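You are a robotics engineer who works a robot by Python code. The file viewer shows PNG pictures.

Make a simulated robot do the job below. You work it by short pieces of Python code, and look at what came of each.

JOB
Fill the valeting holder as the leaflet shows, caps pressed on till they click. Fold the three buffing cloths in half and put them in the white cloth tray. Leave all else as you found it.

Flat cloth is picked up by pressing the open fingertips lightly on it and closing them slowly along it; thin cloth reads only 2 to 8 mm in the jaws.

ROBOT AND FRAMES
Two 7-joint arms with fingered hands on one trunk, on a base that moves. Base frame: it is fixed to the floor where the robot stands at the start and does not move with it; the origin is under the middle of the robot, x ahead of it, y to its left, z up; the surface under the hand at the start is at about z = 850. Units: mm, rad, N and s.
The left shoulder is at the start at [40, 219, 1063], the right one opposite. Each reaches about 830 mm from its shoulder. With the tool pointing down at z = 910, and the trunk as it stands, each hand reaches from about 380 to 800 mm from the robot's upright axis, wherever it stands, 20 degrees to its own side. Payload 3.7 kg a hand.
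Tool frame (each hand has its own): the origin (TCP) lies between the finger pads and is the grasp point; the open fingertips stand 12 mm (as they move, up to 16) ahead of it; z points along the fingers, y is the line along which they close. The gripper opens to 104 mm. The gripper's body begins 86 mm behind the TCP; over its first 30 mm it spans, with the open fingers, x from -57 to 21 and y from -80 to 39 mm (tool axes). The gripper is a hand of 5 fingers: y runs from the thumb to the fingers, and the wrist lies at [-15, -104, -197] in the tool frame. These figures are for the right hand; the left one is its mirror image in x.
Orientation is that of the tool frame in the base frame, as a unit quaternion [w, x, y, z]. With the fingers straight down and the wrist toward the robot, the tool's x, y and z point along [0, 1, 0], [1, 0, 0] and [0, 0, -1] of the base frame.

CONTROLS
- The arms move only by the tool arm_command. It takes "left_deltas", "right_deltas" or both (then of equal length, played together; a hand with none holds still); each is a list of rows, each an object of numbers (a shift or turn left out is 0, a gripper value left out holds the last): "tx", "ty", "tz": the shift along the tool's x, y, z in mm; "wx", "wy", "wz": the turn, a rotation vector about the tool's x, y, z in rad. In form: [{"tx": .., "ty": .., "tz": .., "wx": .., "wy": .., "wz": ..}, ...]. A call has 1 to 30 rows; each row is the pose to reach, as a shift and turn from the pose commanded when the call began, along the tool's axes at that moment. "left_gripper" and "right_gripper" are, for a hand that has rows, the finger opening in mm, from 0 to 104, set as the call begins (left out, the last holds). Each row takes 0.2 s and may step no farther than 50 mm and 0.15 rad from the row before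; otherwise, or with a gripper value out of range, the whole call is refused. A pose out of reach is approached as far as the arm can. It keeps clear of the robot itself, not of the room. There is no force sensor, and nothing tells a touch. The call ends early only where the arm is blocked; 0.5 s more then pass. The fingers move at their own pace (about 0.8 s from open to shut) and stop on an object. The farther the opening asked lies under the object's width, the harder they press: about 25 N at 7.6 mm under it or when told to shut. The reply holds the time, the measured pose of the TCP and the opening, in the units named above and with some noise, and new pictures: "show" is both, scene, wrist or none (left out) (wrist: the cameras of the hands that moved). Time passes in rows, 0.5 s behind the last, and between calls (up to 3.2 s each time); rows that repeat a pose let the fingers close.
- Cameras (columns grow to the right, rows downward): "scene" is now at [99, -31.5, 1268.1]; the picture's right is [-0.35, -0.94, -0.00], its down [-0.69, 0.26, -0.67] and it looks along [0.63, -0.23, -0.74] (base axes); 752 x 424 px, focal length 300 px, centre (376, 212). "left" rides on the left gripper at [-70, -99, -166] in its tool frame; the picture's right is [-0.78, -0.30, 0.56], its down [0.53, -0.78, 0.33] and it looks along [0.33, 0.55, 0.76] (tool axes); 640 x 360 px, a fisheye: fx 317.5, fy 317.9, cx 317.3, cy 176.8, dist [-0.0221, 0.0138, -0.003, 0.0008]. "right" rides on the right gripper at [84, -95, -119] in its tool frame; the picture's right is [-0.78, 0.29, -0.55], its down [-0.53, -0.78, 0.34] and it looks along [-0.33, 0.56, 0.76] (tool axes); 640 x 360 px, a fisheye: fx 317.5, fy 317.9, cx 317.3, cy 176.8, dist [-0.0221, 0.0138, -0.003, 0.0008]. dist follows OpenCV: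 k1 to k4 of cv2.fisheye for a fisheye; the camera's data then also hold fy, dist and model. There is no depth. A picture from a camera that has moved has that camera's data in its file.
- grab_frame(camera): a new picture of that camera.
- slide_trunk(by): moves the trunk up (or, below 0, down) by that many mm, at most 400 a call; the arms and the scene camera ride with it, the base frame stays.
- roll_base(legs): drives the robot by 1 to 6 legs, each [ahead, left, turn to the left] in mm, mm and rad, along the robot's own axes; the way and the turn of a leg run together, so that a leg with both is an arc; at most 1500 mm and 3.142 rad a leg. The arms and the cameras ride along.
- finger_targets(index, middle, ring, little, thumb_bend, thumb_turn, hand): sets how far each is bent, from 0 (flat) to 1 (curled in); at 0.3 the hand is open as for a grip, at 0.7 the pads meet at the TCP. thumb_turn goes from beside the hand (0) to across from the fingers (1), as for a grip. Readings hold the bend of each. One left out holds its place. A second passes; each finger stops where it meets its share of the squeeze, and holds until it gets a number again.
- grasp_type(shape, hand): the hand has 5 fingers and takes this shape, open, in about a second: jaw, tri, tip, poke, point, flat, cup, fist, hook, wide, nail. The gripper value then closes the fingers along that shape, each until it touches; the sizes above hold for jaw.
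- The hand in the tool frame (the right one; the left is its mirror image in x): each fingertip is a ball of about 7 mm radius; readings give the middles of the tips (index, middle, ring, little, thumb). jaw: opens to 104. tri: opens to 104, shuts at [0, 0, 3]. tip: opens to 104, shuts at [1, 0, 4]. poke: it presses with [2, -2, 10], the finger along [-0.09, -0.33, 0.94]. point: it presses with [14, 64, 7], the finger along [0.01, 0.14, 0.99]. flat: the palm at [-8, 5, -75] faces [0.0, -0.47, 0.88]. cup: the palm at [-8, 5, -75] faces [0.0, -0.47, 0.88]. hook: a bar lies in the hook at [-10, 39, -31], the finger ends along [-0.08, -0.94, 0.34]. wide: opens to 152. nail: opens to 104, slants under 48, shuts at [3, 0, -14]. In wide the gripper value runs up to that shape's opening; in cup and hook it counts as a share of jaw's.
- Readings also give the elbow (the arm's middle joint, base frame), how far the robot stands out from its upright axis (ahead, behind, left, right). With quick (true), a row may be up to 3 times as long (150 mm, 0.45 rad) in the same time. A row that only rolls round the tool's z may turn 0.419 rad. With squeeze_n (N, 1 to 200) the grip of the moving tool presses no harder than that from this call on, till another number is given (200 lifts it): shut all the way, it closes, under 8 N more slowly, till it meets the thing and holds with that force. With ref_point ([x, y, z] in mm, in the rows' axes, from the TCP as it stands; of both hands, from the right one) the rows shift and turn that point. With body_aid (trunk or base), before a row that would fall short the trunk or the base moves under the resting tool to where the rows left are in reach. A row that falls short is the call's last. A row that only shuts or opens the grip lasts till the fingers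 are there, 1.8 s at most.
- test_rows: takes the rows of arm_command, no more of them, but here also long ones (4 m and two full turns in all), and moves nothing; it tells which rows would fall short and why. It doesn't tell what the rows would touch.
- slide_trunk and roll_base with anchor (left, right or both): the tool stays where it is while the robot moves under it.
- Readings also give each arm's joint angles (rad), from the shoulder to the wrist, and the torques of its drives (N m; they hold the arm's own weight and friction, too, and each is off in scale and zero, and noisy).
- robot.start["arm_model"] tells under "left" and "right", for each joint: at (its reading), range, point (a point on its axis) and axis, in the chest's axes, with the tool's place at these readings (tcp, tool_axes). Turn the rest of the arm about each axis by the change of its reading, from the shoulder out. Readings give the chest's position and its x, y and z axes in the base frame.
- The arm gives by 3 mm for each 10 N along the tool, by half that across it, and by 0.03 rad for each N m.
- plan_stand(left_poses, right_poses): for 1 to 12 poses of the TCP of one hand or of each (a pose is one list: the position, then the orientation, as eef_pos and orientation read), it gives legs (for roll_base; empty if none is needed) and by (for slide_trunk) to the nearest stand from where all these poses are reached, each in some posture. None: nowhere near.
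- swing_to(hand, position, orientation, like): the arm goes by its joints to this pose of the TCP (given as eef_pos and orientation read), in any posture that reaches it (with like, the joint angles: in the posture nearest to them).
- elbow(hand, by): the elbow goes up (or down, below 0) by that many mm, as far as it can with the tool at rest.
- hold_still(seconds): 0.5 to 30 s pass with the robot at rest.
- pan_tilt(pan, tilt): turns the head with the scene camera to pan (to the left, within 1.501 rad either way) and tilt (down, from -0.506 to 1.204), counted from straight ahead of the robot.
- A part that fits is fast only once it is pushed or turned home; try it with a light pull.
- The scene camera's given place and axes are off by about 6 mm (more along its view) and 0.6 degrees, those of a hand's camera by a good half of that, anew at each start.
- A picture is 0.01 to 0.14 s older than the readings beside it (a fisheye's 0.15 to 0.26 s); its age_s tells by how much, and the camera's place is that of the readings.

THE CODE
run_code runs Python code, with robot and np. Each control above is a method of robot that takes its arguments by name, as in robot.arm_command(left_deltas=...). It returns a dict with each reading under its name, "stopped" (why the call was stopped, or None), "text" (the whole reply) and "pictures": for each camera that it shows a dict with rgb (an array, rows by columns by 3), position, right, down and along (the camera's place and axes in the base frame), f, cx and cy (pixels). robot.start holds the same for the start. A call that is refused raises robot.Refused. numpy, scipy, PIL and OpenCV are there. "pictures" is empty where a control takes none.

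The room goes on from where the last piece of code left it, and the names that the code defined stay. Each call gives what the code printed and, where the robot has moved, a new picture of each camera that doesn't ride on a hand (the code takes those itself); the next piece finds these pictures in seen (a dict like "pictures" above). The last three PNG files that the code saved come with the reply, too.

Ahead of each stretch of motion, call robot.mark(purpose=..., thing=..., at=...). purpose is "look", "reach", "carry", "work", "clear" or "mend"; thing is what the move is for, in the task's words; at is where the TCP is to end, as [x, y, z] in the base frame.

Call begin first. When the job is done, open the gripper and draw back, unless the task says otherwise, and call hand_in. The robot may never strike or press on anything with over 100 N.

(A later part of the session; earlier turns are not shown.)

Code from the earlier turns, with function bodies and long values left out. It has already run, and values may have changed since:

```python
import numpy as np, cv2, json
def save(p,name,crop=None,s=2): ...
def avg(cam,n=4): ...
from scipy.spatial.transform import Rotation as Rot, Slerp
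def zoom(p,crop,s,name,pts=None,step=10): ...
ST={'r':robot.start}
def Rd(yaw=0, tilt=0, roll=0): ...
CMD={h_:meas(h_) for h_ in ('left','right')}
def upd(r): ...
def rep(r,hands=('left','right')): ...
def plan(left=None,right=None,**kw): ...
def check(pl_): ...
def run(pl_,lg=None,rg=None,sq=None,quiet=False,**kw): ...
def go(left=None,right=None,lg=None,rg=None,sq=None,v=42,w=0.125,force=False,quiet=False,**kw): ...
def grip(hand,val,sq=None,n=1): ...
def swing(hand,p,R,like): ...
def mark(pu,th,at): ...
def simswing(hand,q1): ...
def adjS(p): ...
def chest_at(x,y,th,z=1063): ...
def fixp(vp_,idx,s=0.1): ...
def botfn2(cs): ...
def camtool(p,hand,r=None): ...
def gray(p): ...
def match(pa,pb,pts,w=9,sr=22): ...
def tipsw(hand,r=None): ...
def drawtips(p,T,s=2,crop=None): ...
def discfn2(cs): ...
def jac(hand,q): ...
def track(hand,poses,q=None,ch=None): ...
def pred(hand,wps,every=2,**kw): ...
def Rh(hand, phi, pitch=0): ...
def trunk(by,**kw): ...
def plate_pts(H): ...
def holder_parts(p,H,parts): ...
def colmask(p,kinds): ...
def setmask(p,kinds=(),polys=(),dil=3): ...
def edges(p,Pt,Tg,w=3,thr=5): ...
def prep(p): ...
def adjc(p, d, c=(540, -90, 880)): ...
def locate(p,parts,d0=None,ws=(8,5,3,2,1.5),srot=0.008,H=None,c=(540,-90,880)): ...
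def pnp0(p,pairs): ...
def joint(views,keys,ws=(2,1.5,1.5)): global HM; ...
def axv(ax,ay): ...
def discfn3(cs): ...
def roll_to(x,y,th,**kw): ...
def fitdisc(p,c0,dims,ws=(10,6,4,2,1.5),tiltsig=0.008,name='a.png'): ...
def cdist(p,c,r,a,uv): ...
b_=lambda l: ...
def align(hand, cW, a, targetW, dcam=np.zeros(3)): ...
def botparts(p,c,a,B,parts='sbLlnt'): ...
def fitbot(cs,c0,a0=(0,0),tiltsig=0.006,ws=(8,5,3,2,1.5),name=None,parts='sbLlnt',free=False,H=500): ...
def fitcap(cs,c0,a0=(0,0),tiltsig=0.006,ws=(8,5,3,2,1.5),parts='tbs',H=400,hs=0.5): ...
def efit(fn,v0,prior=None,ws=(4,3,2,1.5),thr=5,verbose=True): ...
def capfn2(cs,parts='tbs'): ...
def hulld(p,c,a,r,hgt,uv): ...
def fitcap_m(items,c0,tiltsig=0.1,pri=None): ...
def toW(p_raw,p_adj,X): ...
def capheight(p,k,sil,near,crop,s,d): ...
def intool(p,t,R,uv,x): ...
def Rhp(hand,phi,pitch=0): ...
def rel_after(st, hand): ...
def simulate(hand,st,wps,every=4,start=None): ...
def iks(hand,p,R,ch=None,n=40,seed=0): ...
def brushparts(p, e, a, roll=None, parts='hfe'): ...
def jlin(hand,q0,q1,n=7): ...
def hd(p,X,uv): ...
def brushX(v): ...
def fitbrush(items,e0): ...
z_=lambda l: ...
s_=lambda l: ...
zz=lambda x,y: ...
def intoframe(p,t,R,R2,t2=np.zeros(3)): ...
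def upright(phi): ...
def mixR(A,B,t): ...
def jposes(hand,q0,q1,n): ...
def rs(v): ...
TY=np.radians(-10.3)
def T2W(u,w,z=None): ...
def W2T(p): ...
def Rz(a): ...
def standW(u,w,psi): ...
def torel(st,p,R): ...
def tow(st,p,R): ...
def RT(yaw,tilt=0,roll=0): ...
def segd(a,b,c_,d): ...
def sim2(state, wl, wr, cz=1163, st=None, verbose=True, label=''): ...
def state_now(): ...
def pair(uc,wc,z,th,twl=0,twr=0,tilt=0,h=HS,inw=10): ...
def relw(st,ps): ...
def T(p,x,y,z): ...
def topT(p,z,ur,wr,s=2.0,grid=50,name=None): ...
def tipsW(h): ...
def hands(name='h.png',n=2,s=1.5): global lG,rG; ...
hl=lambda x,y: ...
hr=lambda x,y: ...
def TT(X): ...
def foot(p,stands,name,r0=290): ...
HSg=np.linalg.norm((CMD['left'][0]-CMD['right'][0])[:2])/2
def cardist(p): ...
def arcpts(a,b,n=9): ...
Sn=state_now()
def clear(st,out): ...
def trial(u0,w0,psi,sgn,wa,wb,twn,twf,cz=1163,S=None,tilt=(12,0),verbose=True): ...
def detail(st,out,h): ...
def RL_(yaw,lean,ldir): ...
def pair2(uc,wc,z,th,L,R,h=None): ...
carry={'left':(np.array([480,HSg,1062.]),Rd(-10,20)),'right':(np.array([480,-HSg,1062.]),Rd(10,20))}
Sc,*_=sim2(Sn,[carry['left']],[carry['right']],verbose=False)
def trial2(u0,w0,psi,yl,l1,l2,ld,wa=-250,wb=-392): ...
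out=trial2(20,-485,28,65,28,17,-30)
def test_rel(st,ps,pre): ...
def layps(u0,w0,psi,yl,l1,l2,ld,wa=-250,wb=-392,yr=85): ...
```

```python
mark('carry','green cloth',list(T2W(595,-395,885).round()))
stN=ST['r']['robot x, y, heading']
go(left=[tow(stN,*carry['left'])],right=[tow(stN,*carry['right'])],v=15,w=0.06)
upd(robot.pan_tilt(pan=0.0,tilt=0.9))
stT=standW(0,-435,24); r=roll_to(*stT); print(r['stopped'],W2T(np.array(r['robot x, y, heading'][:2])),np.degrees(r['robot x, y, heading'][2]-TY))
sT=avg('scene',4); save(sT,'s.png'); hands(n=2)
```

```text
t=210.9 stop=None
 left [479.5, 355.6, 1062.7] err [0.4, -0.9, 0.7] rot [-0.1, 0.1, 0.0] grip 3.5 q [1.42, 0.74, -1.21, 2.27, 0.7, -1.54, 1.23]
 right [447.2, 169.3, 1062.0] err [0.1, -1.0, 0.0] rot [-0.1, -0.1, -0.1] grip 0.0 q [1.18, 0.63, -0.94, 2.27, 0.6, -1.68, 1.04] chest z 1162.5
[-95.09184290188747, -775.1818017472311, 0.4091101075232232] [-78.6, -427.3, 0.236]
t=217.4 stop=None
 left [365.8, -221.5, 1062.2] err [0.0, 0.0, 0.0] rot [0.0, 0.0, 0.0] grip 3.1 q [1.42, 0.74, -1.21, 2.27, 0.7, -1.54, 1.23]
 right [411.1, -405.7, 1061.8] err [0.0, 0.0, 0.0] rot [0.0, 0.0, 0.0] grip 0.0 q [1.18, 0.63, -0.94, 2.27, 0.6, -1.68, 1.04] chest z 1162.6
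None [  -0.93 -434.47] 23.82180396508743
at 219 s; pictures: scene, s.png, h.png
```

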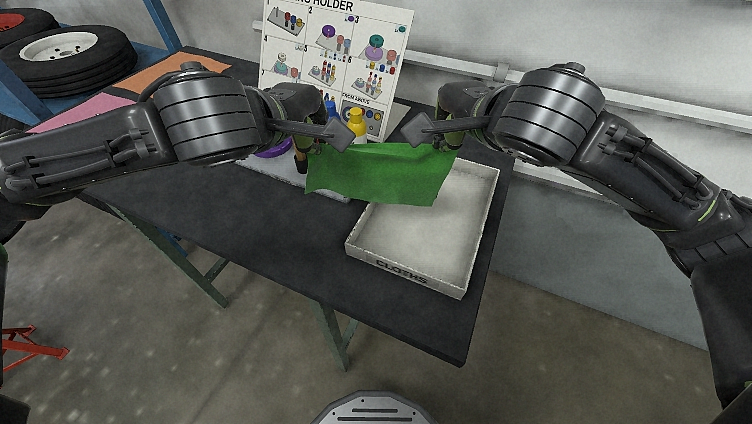

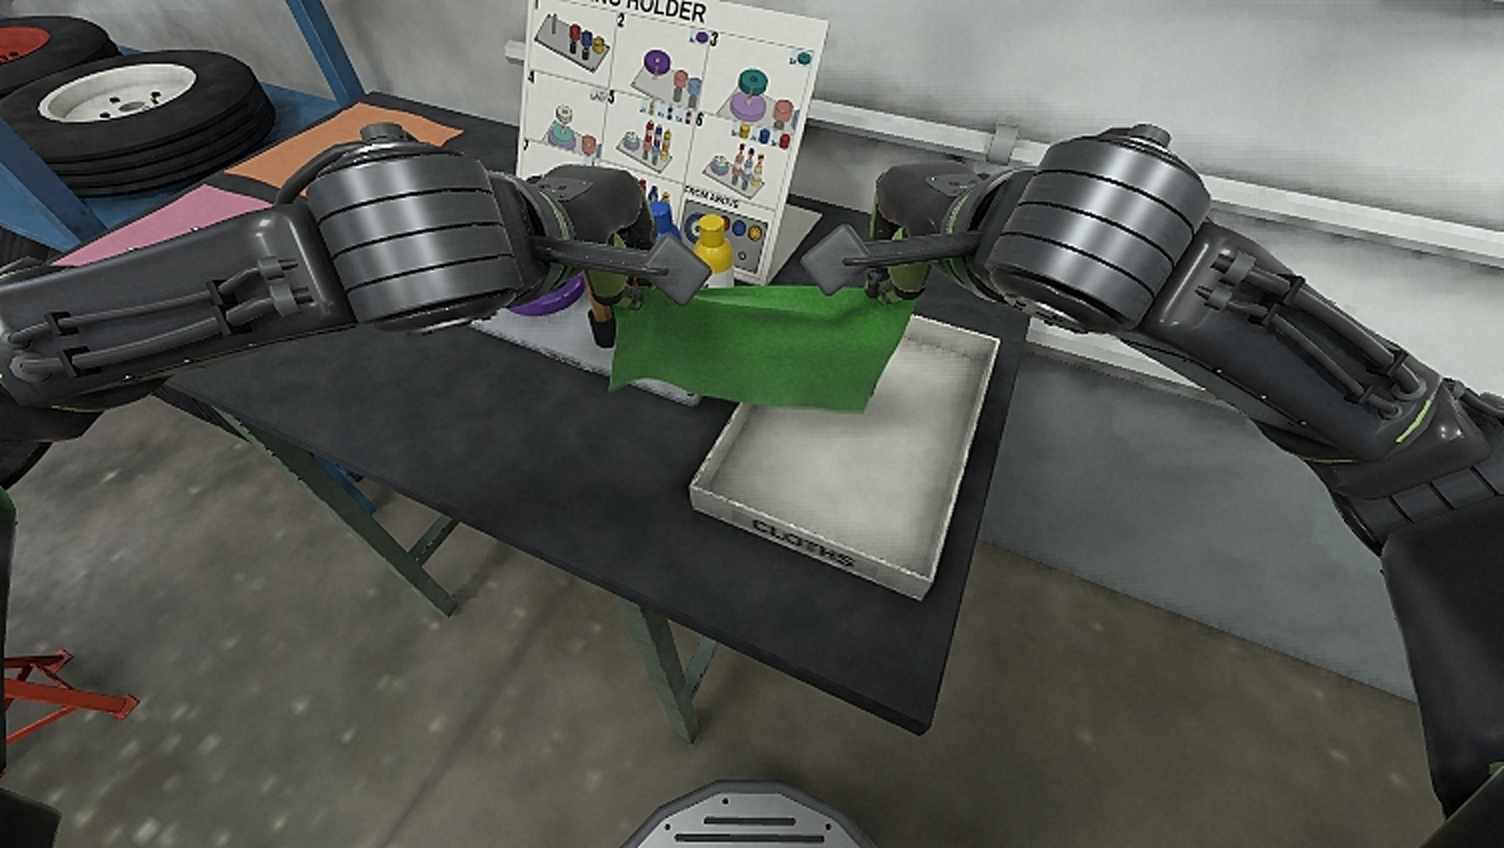

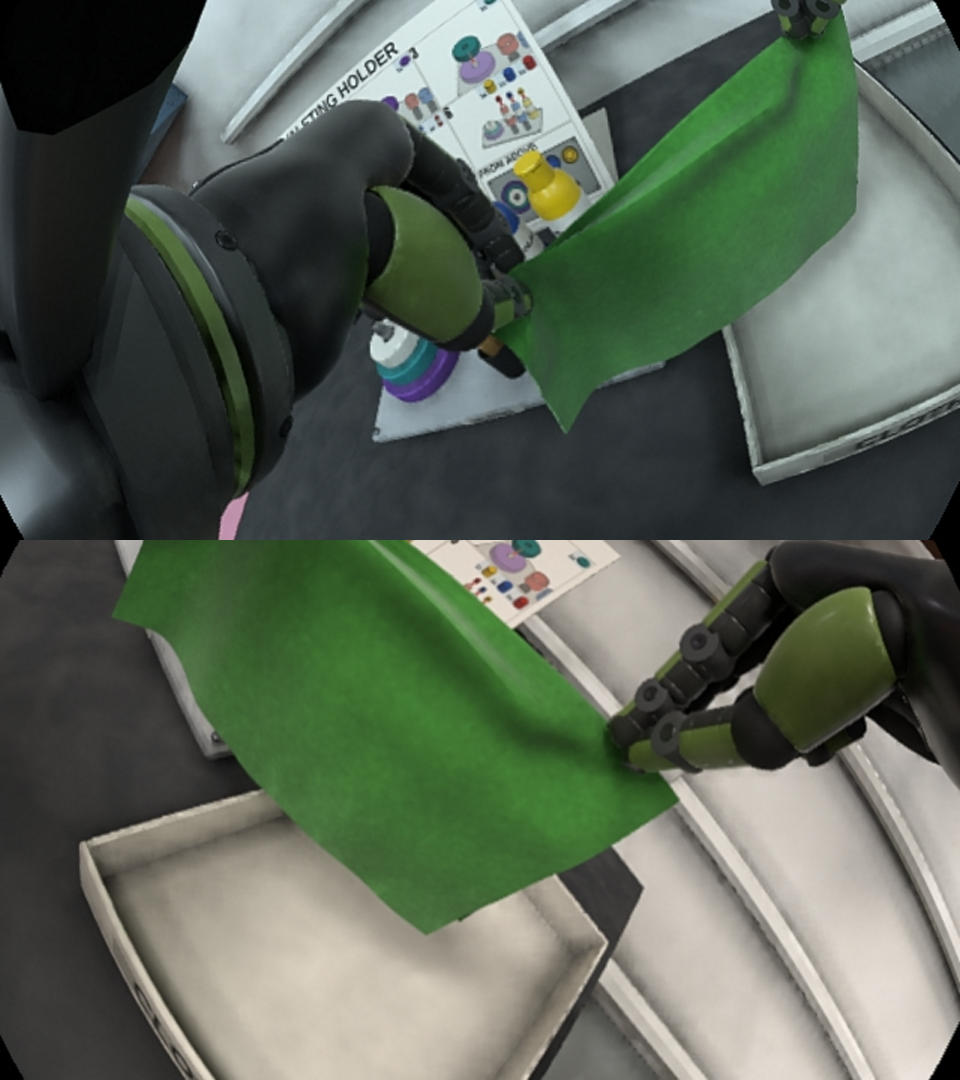

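```python
for nm,x,y,z in (('FL',691,485,894.7),('FR',934,580,894.7),('BR',999,338,894.7),('axle',137,712,0),('axle2',68,660,0),('legR',693,741,0),('legL',450,615,0)): print(nm,T(sT,x,y,z))
def offs(p): return {'left':(p['left'][0]+[1,0,0],p['left'][1]),'right':(p['right'][0]+[1,3,0],p['right'][1])}
def gop(ps,**kw): return go(left=[p['left'] for p in ps],right=[p['right'] for p in ps],**kw)
cen=(W2T(CMD['left'][0])+W2T(CMD['right'][0]))/2; print(cen)
UC=503
ps=[pair2(cen[0]+0.33*(UC-cen[0]),cen[1]-3,1060,46,(35,20,15),(52,17,24)),pair2(cen[0]+0.66*(UC-cen[0]),-243,1052,68,(55,19,-8),(70,12,24)),pair2(UC,-243,1026,90,(76,18,-30),(87,8,24))]
gop([offs(p) for p in ps],v=30,w=0.1)
sT=avg('scene',4); save(sT,'s.png'); hands(n=2); print(ST['r']['left_elbow'])
```

```text
FL [ 342. -222.  895.]
FR [ 342. -448.  895.]
BR [ 655. -447.  895.]
axle [-154.  909.    0.]
axle2 [-146. 1153.    0.]
legR [ 273. -182.    0.]
legL [277. 452.   0.]
[ 438.26 -239.09]
t=222.5 stop=None
 left [359.8, -314.0, 1026.0] err [0.3, -1.9, 0.0] rot [0.0, 0.1, -0.0] grip 1.1 q [1.74, 0.25, -1.55, 1.92, 1.2, -1.9, 2.59]
 right [544.9, -344.1, 1027.0] err [-0.5, -1.2, 1.0] rot [0.2, 0.1, -0.0] grip 0.0 q [1.36, 0.38, -0.96, 1.2, 1.36, -1.27, -0.46] chest z 1163.2
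[194.0, -76.0, 1215.0]
at 223 s; pictures: scene, s.png, h.png
```

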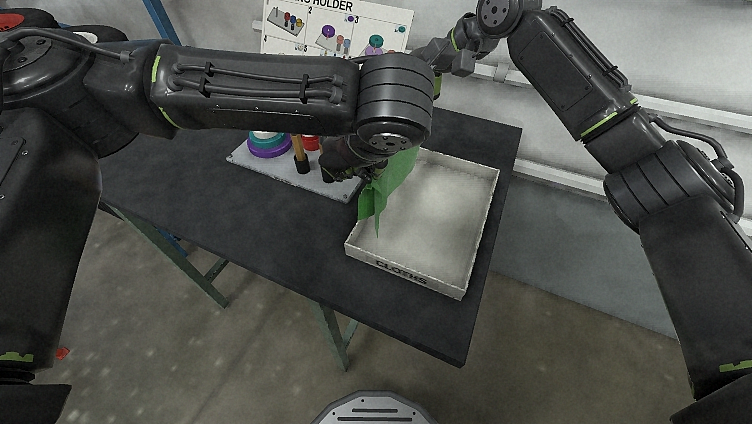

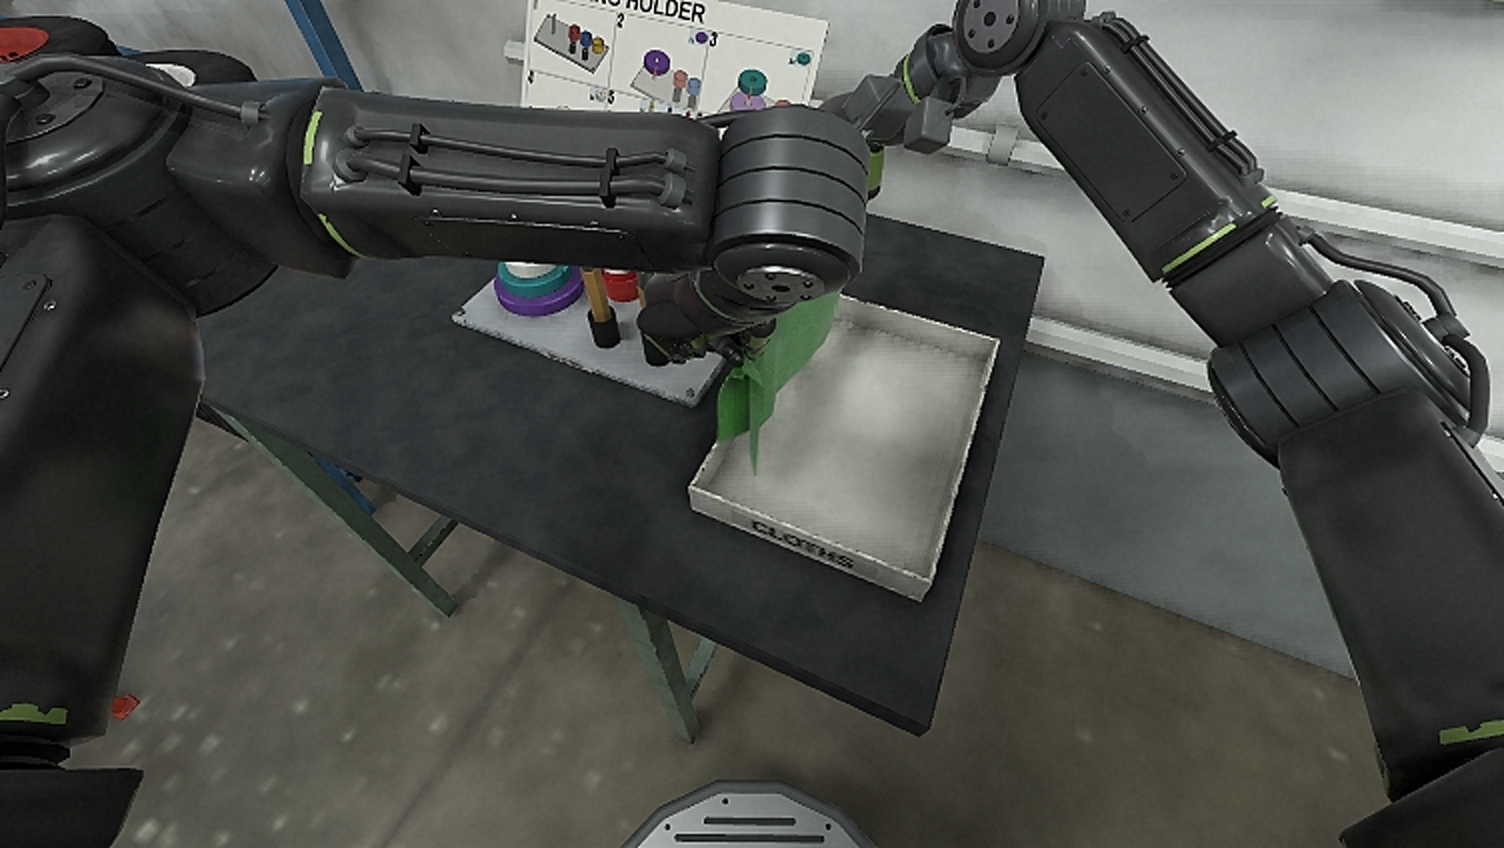

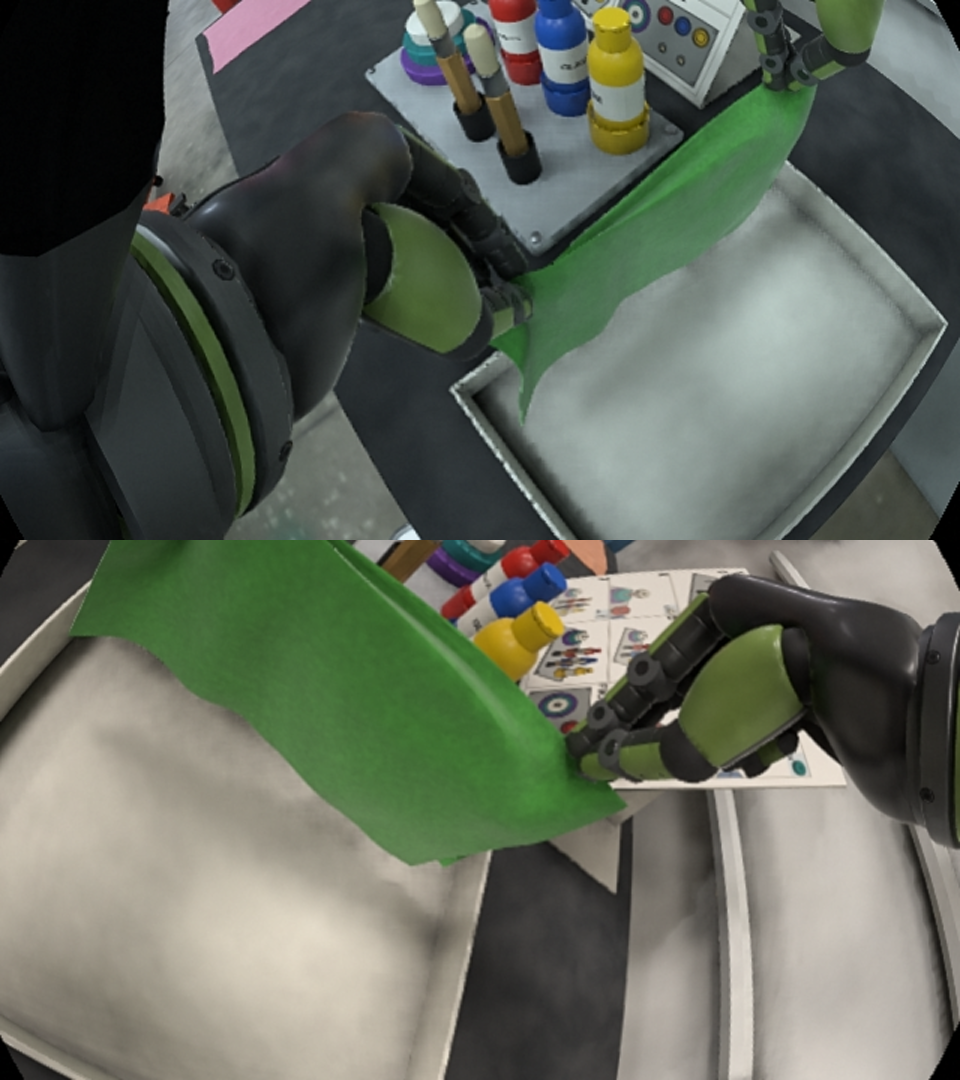

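```python
ps=[pair2(UC,-278,992,90,(76,15,-30),(87,6,24)),pair2(UC,-325,955,90,(76,12,-30),(87,4,24)),pair2(UC,-370,916,90,(76,9,-30),(87,2,24)),pair2(UC,-402,886,90,(76,7,-30),(87,0,24))]
gop([offs(p) for p in ps],v=20,w=0.1)
sT=avg('scene',4); zoom(sT,(300,110,540,320),5,'a.png'); hands(n=2); print(ST['r']['left_elbow'])
```

```text
t=226.9 stop=None
 left [330.9, -469.6, 886.2] err [-0.2, -1.0, 0.2] rot [0.2, 0.2, 0.0] grip 1.0 q [1.44, -0.32, -1.72, 1.43, 1.09, -1.95, 2.66]
 right [517.0, -500.2, 885.8] err [0.1, -0.9, -0.2] rot [0.2, 0.1, 0.2] grip 0.0 q [1.02, 0.73, -0.89, 1.36, 1.51, -1.23, -0.69] chest z 1162.0
[220.8, -253.1, 1122.0]
at 227 s; pictures: scene, a.png, h.png
```

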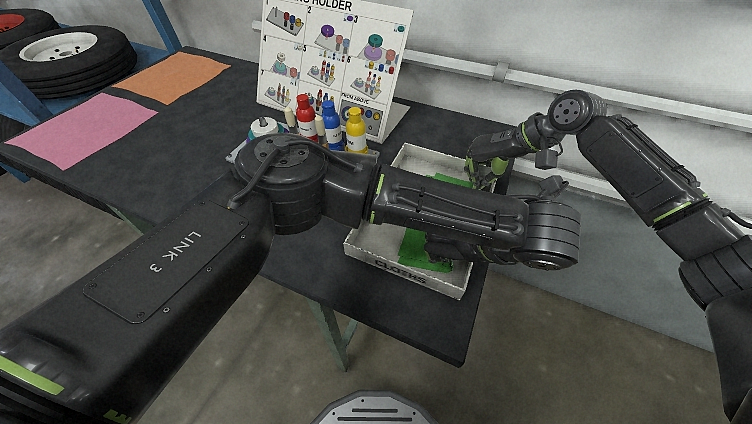

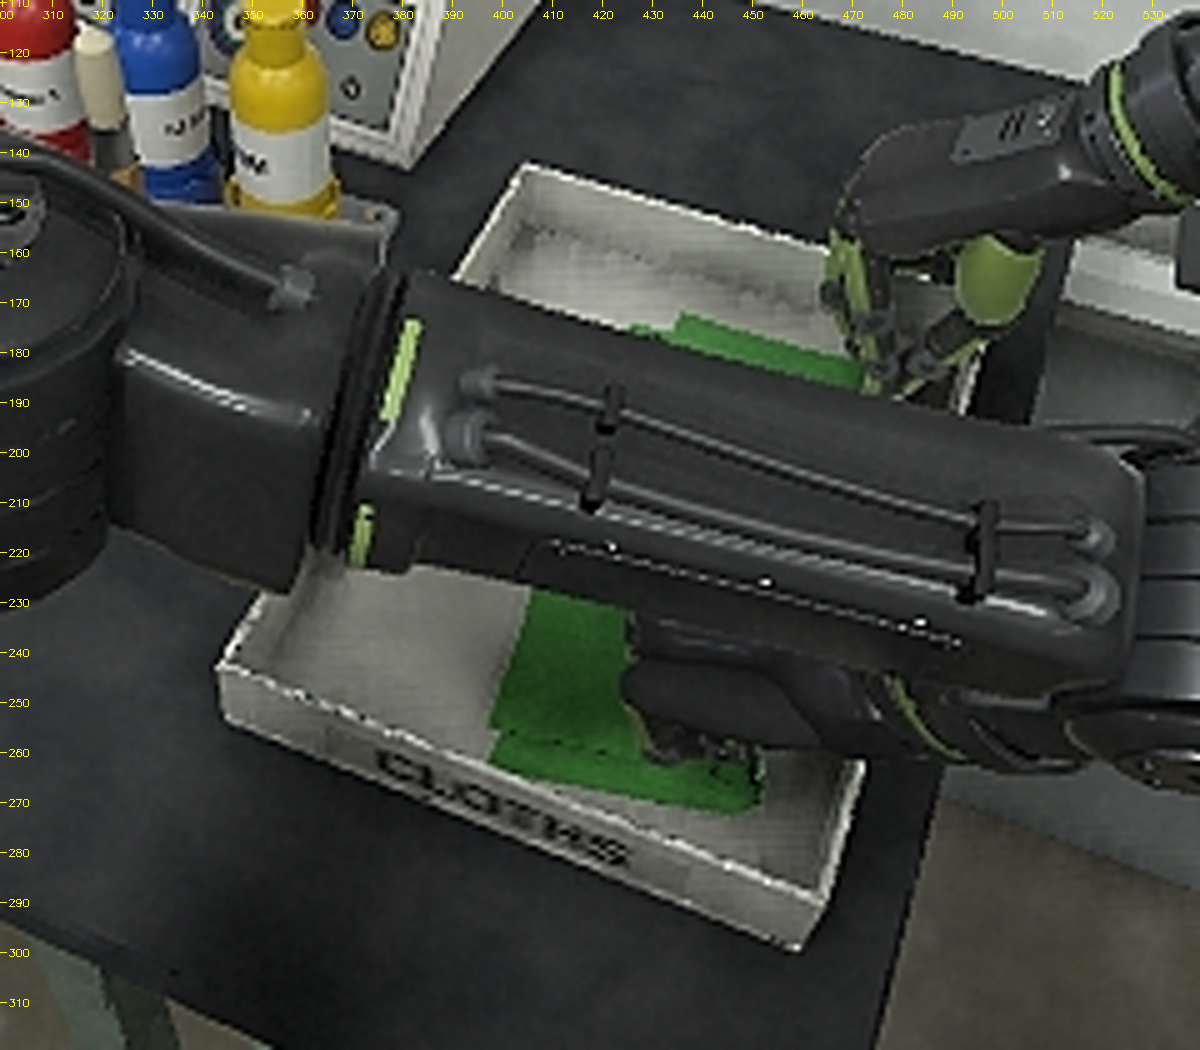

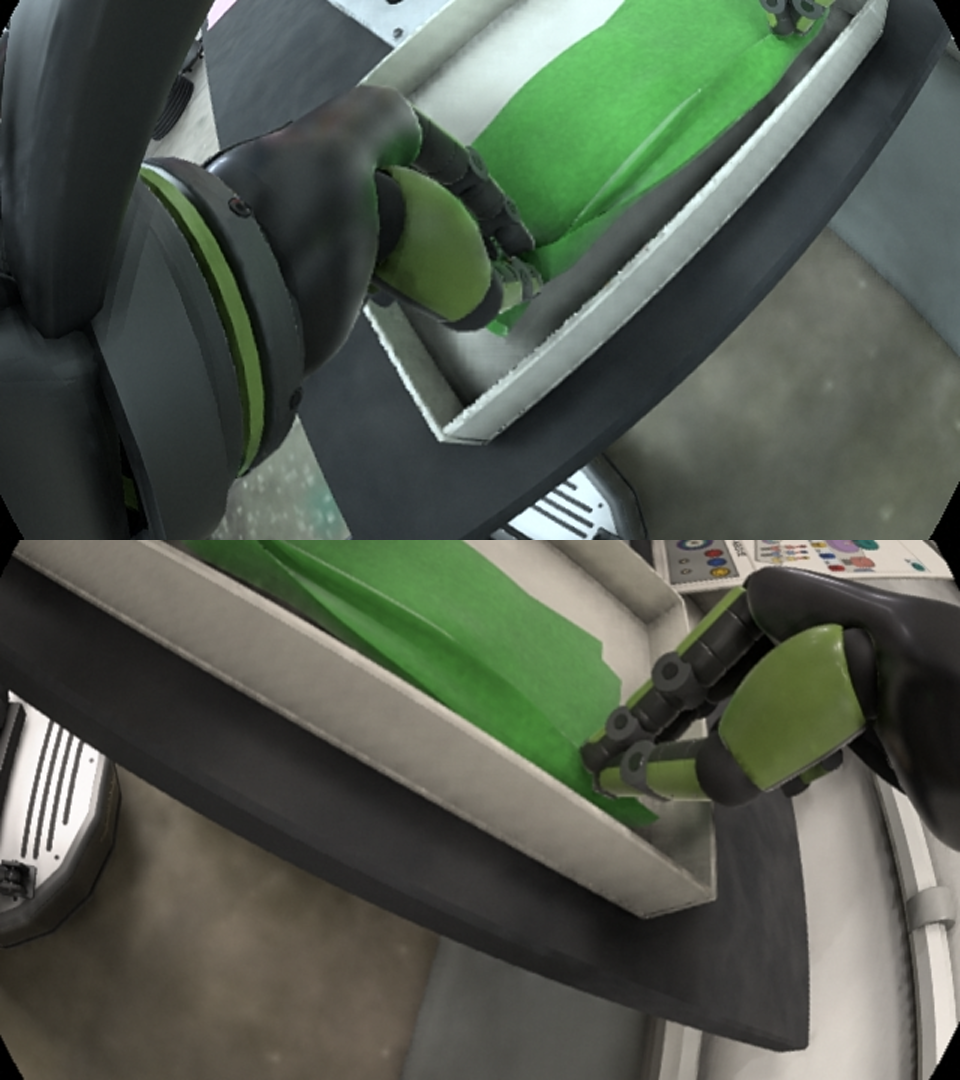

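```python
mark('clear','green cloth',list(tow(ST['r']['robot x, y, heading'],*carry['right'])[0].round()))
r=run({'left':[CMD['left']]*3,'right':[CMD['right']]*3},lg=28,rg=28)
ps=[pair2(UC,-398,935,90,(74,10,-30),(86,3,24))]
gop([offs(p) for p in ps],v=25)
sT=avg('scene',3); zoom(sT,(300,110,540,320),5,'a.png'); hands(n=2)
```

```text
t=228.8 stop=None
 left [330.8, -469.5, 886.1] err [-0.3, -0.9, 0.1] rot [0.2, 0.2, 0.0] grip 28.3 q [1.44, -0.32, -1.72, 1.43, 1.09, -1.95, 2.66]
 right [516.9, -499.6, 886.2] err [-0.0, -0.3, 0.2] rot [0.2, 0.1, 0.3] grip 25.6 q [1.02, 0.73, -0.89, 1.36, 1.51, -1.23, -0.68] chest z 1162.0
t=229.9 stop=None
 left [331.4, -466.0, 935.2] err [-0.4, -1.4, 0.2] rot [0.1, -0.1, -0.3] grip 28.3 q [1.52, -0.27, -1.63, 1.55, 1.1, -2.0, 2.66]
 right [517.9, -496.4, 935.2] err [0.2, -1.0, 0.2] rot [0.2, 0.0, -0.2] grip 27.1 q [1.08, 0.77, -0.89, 1.46, 1.5, -1.24, -0.59] chest z 1163.0
at 230 s; pictures: scene, a.png, h.png
```

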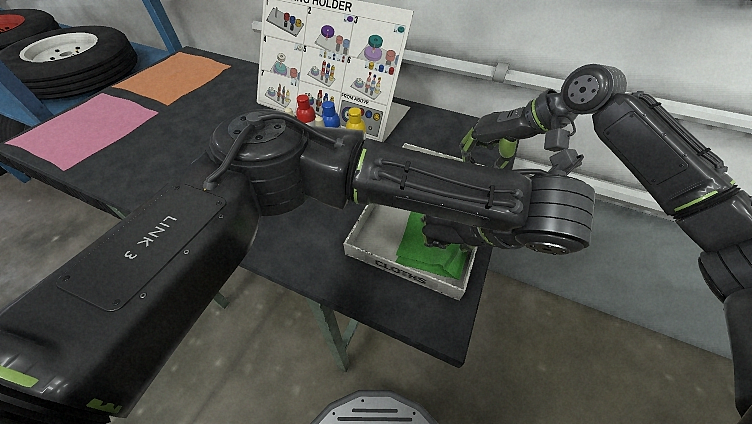

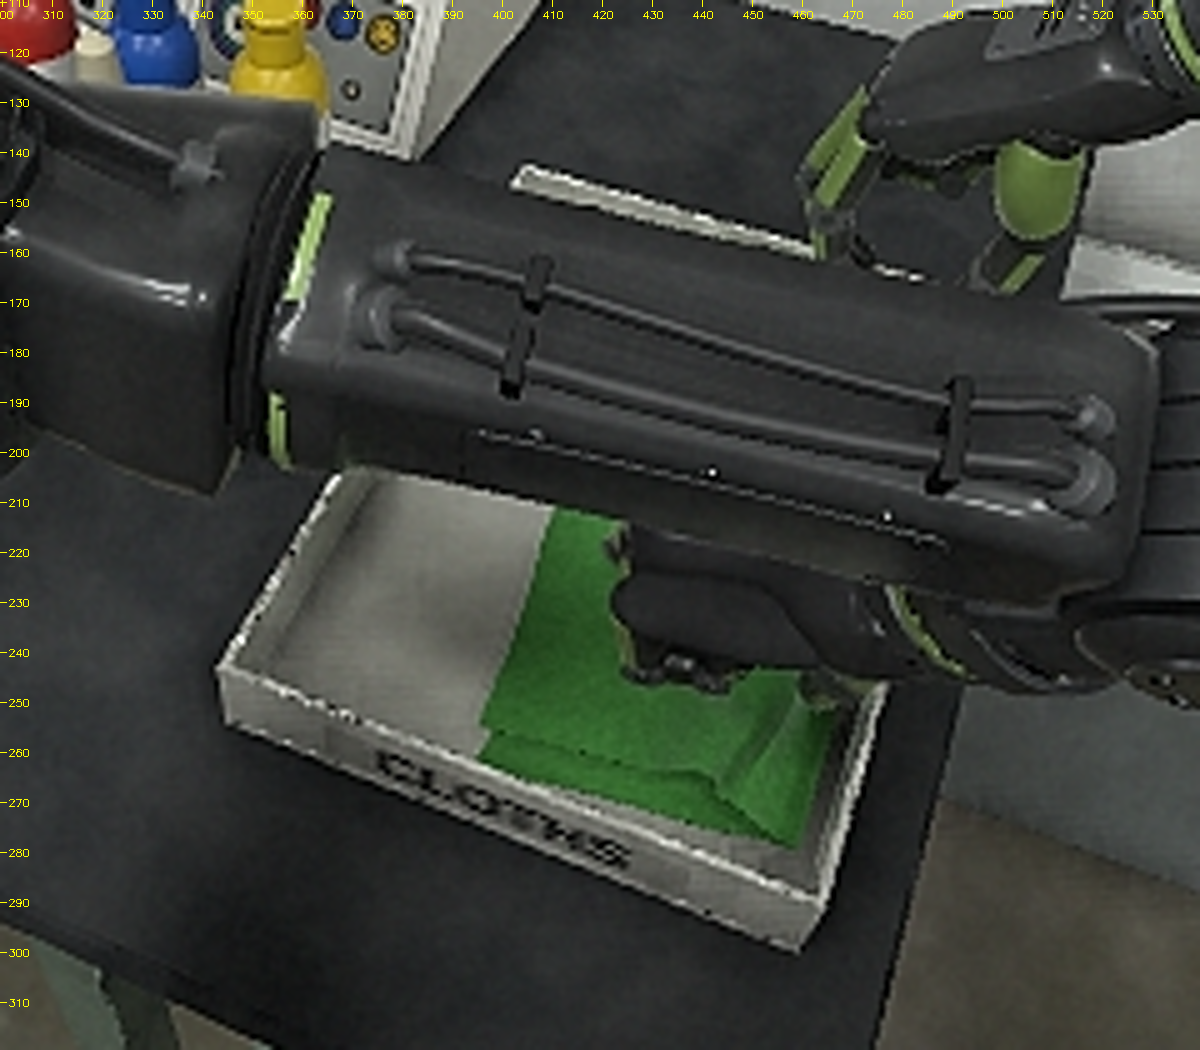

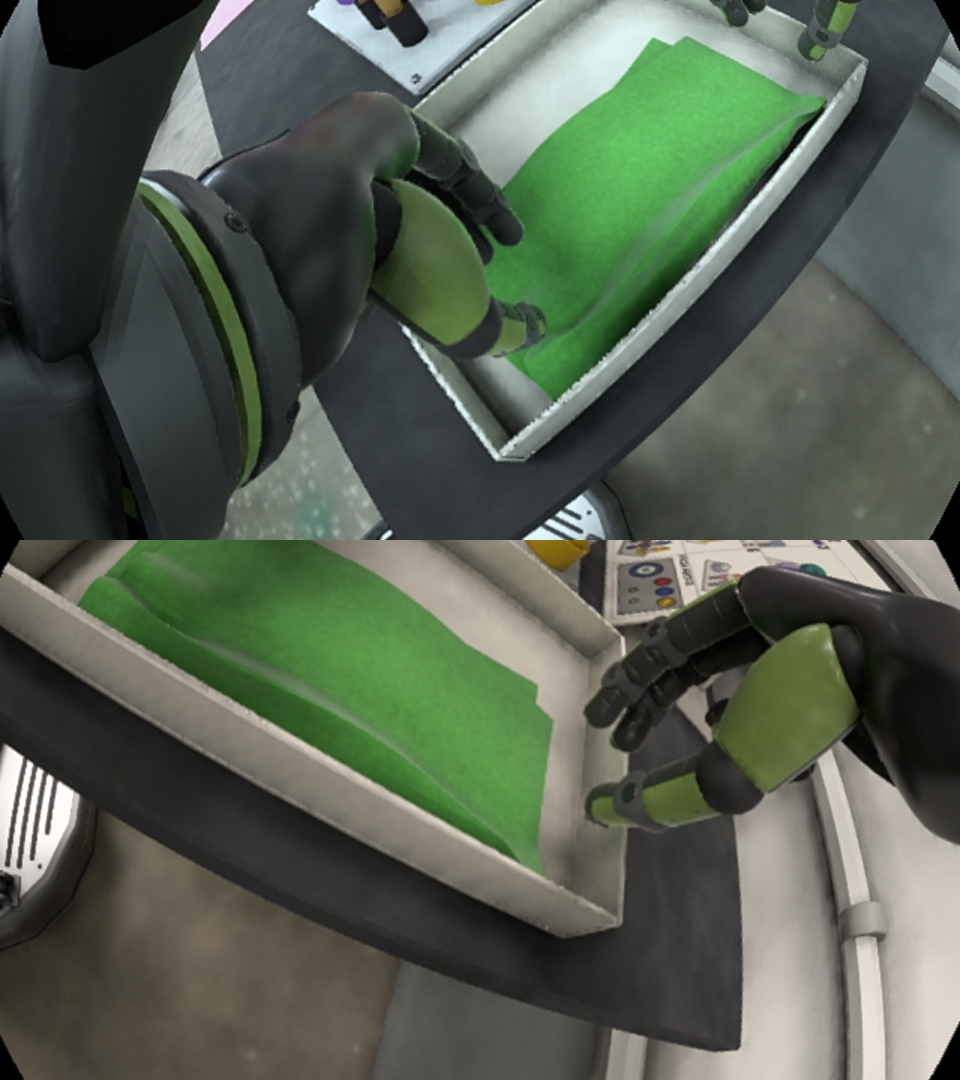

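```python
stN=ST['r']['robot x, y, heading']
trav={'left':(np.array([470,135,1068.]),Rd(-10,14)),'right':(np.array([470,-135,1068.]),Rd(10,14))}
mid=pair2(470,-320,1030,56,(40,20,5),(58,10,24),h=110)
go(left=[mid['left'],tow(stN,*trav['left'])],right=[mid['right'],tow(stN,*trav['right'])],lg=44,rg=44)
sT=avg('scene',5); zoom(sT,(300,110,540,320),5,'a.png'); topT(sT,865,(320,690),(-470,-190),3,50,'b.png'); hands(n=2)
```

```text
t=233.2 stop=None
 left [346.8, -187.5, 1068.3] err [-0.0, -1.3, 0.3] rot [-0.1, -0.2, 0.1] grip 43.3 q [2.03, 0.9, -1.81, 2.27, 1.0, -1.19, 1.36]
 right [409.3, -448.7, 1068.7] err [-0.6, 0.1, 0.7] rot [0.1, 0.2, 0.0] grip 42.5 q [1.23, 0.76, -0.88, 2.27, 0.82, -1.67, 1.0] chest z 1162.2
at 233 s; pictures: scene, a.png, b.png, h.png
```

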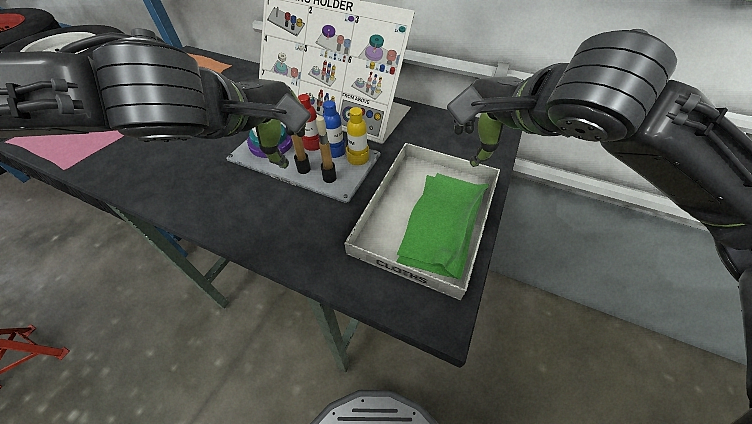

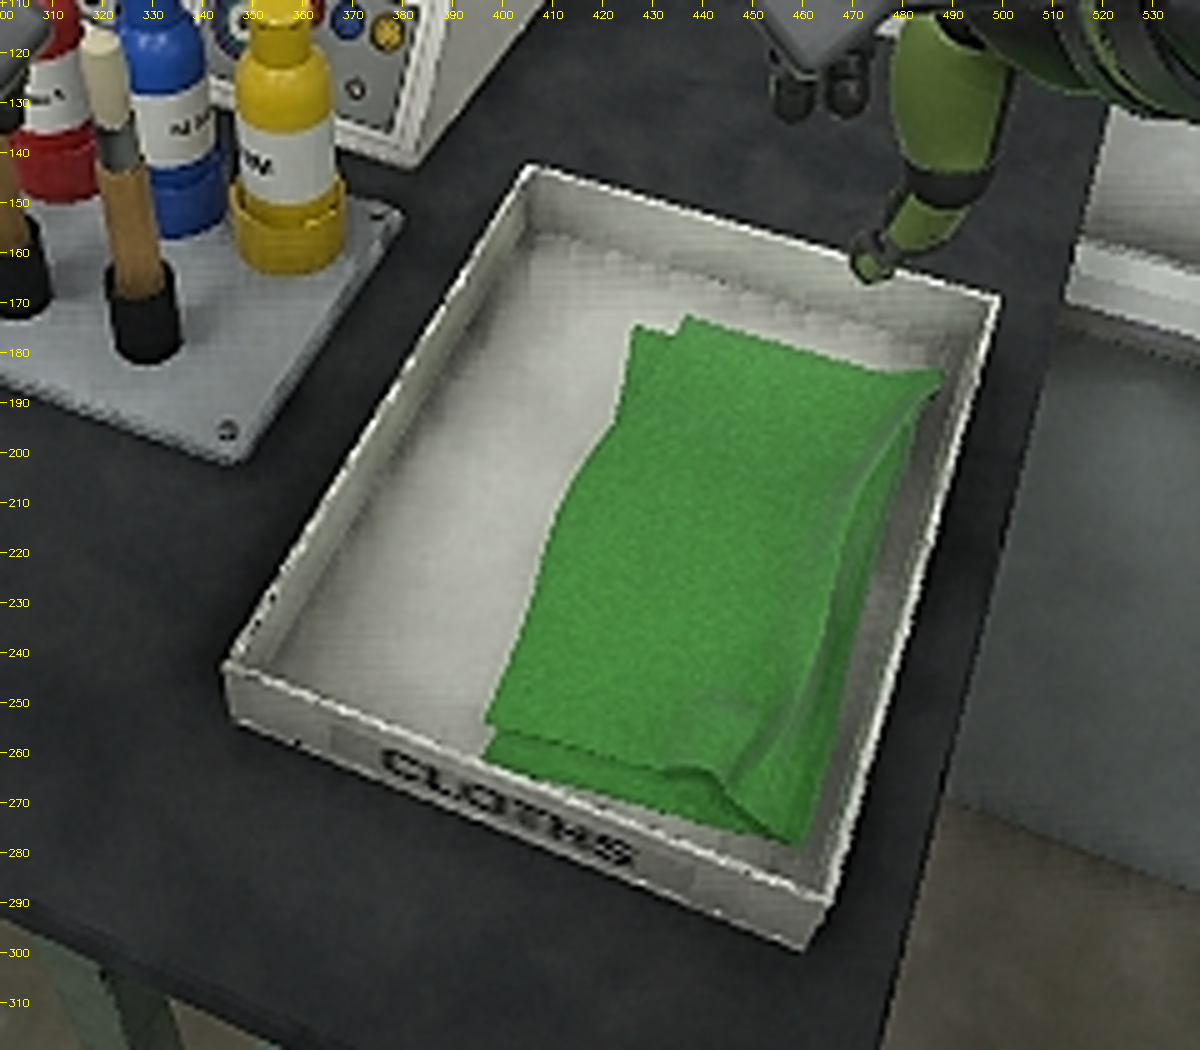

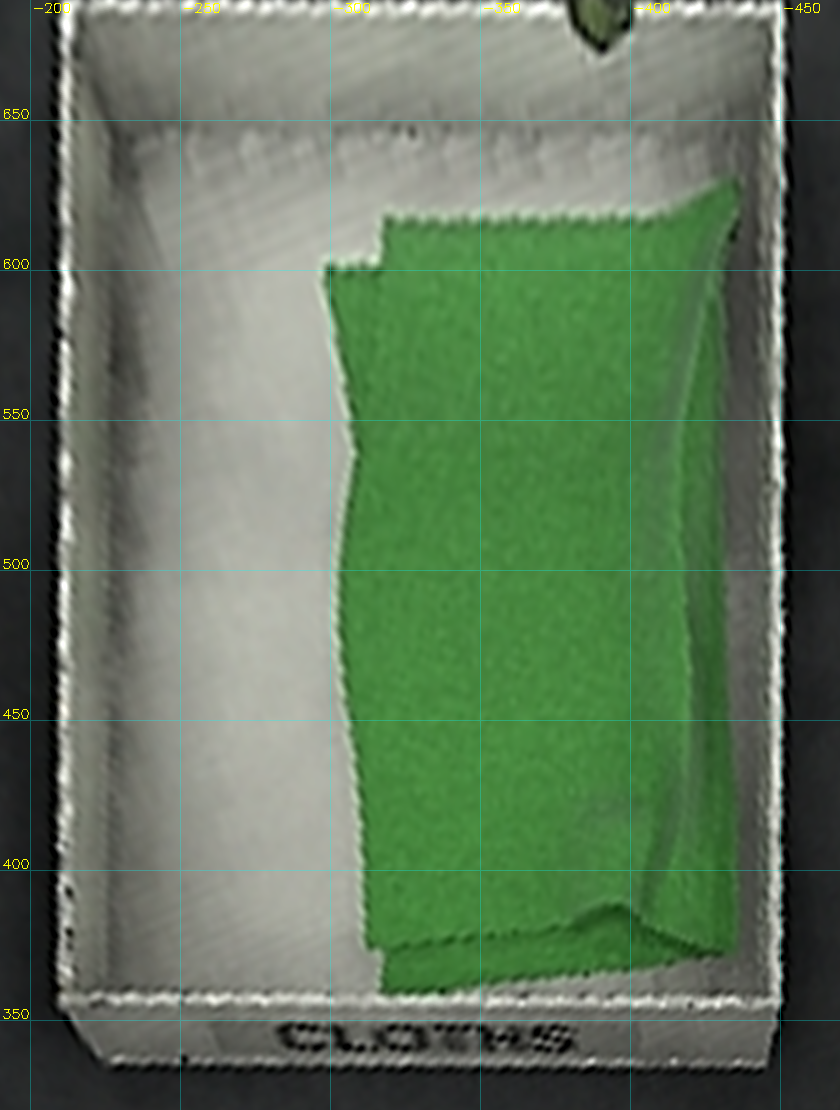

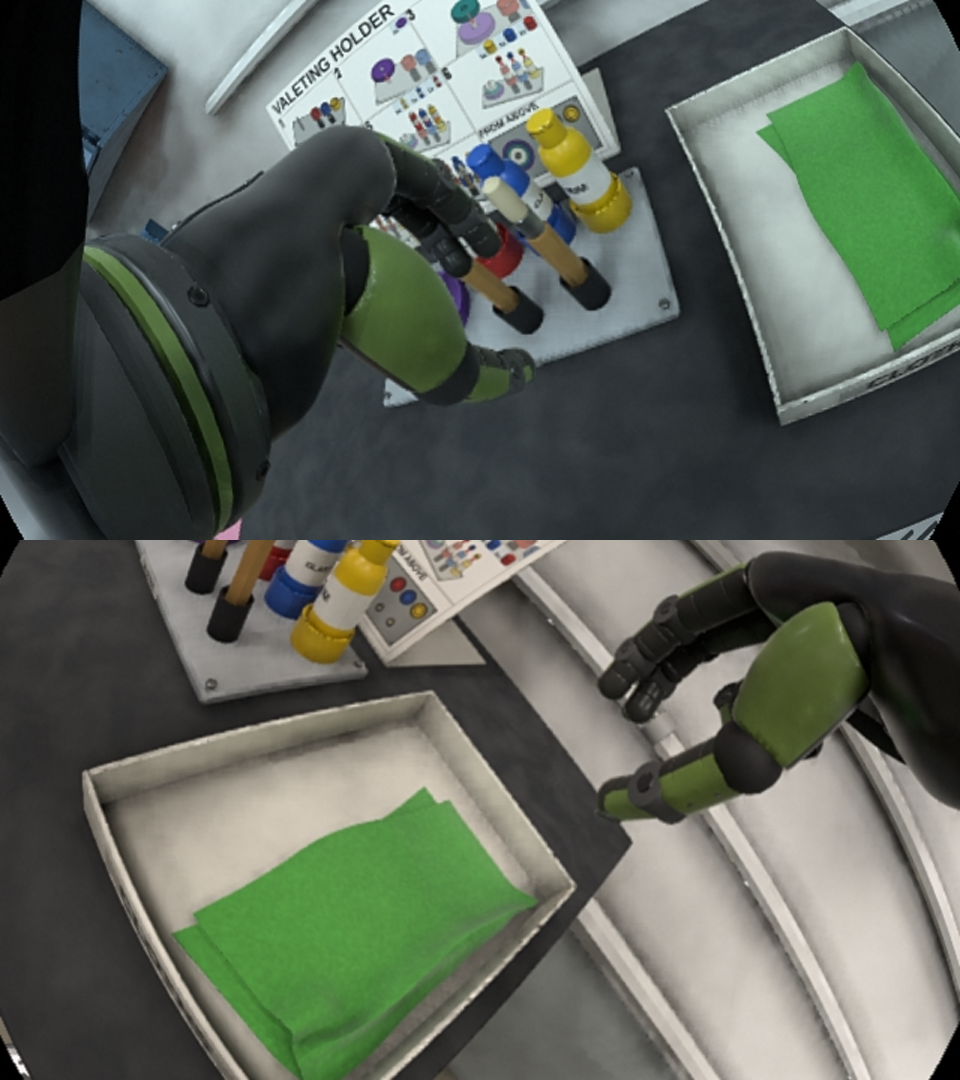

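```python
stand=(-70,490,0)
A=arcpts((-0.9,-434.5,23.8),stand,15); print('leg',min(min(np.hypot(*(p-[276,-175])),np.hypot(*(p-[277,452]))) for p,h in A).round())
stP=standW(*stand)
wl=[torel(stP,T2W(402,705,950),RT(-10)),torel(stP,T2W(406,722,866),RT(-10))]; wr=[torel(stP,T2W(400,500,960),RT(10)),torel(stP,T2W(399,528,866),RT(10))]
S1,res,dm,out=sim2(state_now(),wl,wr); detail(stP,out,'left')
mark('reach','pink cloth',list(T2W(405,722,866).round()))
r=roll_to(*stP); print(r['stopped'],W2T(np.array(r['robot x, y, heading'][:2])),np.degrees(r['robot x, y, heading'][2]-TY))
sP=avg('scene',5); save(sP,'s.png'); topT(sP,857,(220,900),(430,900),1.6,50,'a.png'); hands(n=2)
```

```text
leg 330.0
 N=8
   left err 0.0 margin 0.27(j4) elbow z 1170..1245 end [ 215.  486. 1171.] q [ 1.67  1.04 -2.05  2.04  0.79 -0.85  1.19]
   right err 0.0 margin 0.25(j6) elbow z 1009..1090 end [ 310. -278. 1010.] q [ 1.04  0.25 -1.3   1.8   0.48 -1.56  1.19]
   arm-arm 194
     [ 400.  640. 1053.] [ 2.01  0.93 -1.84  2.25  1.   -1.16  1.32] el [ 158.  954. 1245.] wr [ 262.  680. 1224.] e 0
     [ 400.  663. 1026.] [ 1.97  0.99 -1.88  2.23  1.01 -1.11  1.24] el [ 147.  966. 1232.] wr [ 272.  701. 1206.] e 0
     [401. 683. 998.] [ 1.93  1.03 -1.92  2.19  1.02 -1.07  1.18] el [ 140.  973. 1221.] wr [ 283.  719. 1185.] e 0
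     [402. 698. 969.] [ 1.89  1.04 -1.95  2.15  1.03 -1.02  1.12] el [ 138.  976. 1211.] wr [ 294.  732. 1163.] e 0
     [402. 708. 939.] [ 1.84  1.05 -1.99  2.11  1.01 -0.98  1.1 ] el [ 140.  977. 1201.] wr [ 302.  741. 1136.] e 0
     [404. 716. 907.] [ 1.77  1.05 -2.02  2.09  0.91 -0.92  1.13] el [ 140.  978. 1188.] wr [ 304.  749. 1104.] e 0
     [405. 721. 880.] [ 1.7   1.05 -2.04  2.06  0.83 -0.87  1.17] el [ 143.  977. 1177.] wr [ 305.  754. 1077.] e 0
     [406. 722. 866.] [ 1.67  1.04 -2.05  2.04  0.79 -0.85  1.19] el [ 145.  976. 1171.] wr [ 306.  755. 1063.] e 0
[124.11435890959307, 925.5711706682487, -0.41576891295541596] [5.1, 490.7, -0.158]
t=238.2 stop=None
 left [492.5, 552.0, 1067.6] err [0.0, 0.0, 0.0] rot [0.0, 0.0, 0.0] grip 43.3 q [2.03, 0.9, -1.81, 2.27, 1.0, -1.19, 1.36]
 right [449.1, 286.6, 1068.6] err [0.0, 0.0, 0.0] rot [0.0, 0.0, 0.0] grip 42.5 q [1.23, 0.76, -0.88, 2.27, 0.82, -1.67, 1.0] chest z 1162.3
None [-82.72 483.7 ] 1.2472668369329931
at 238 s; pictures: scene, s.png, a.png, h.png
```

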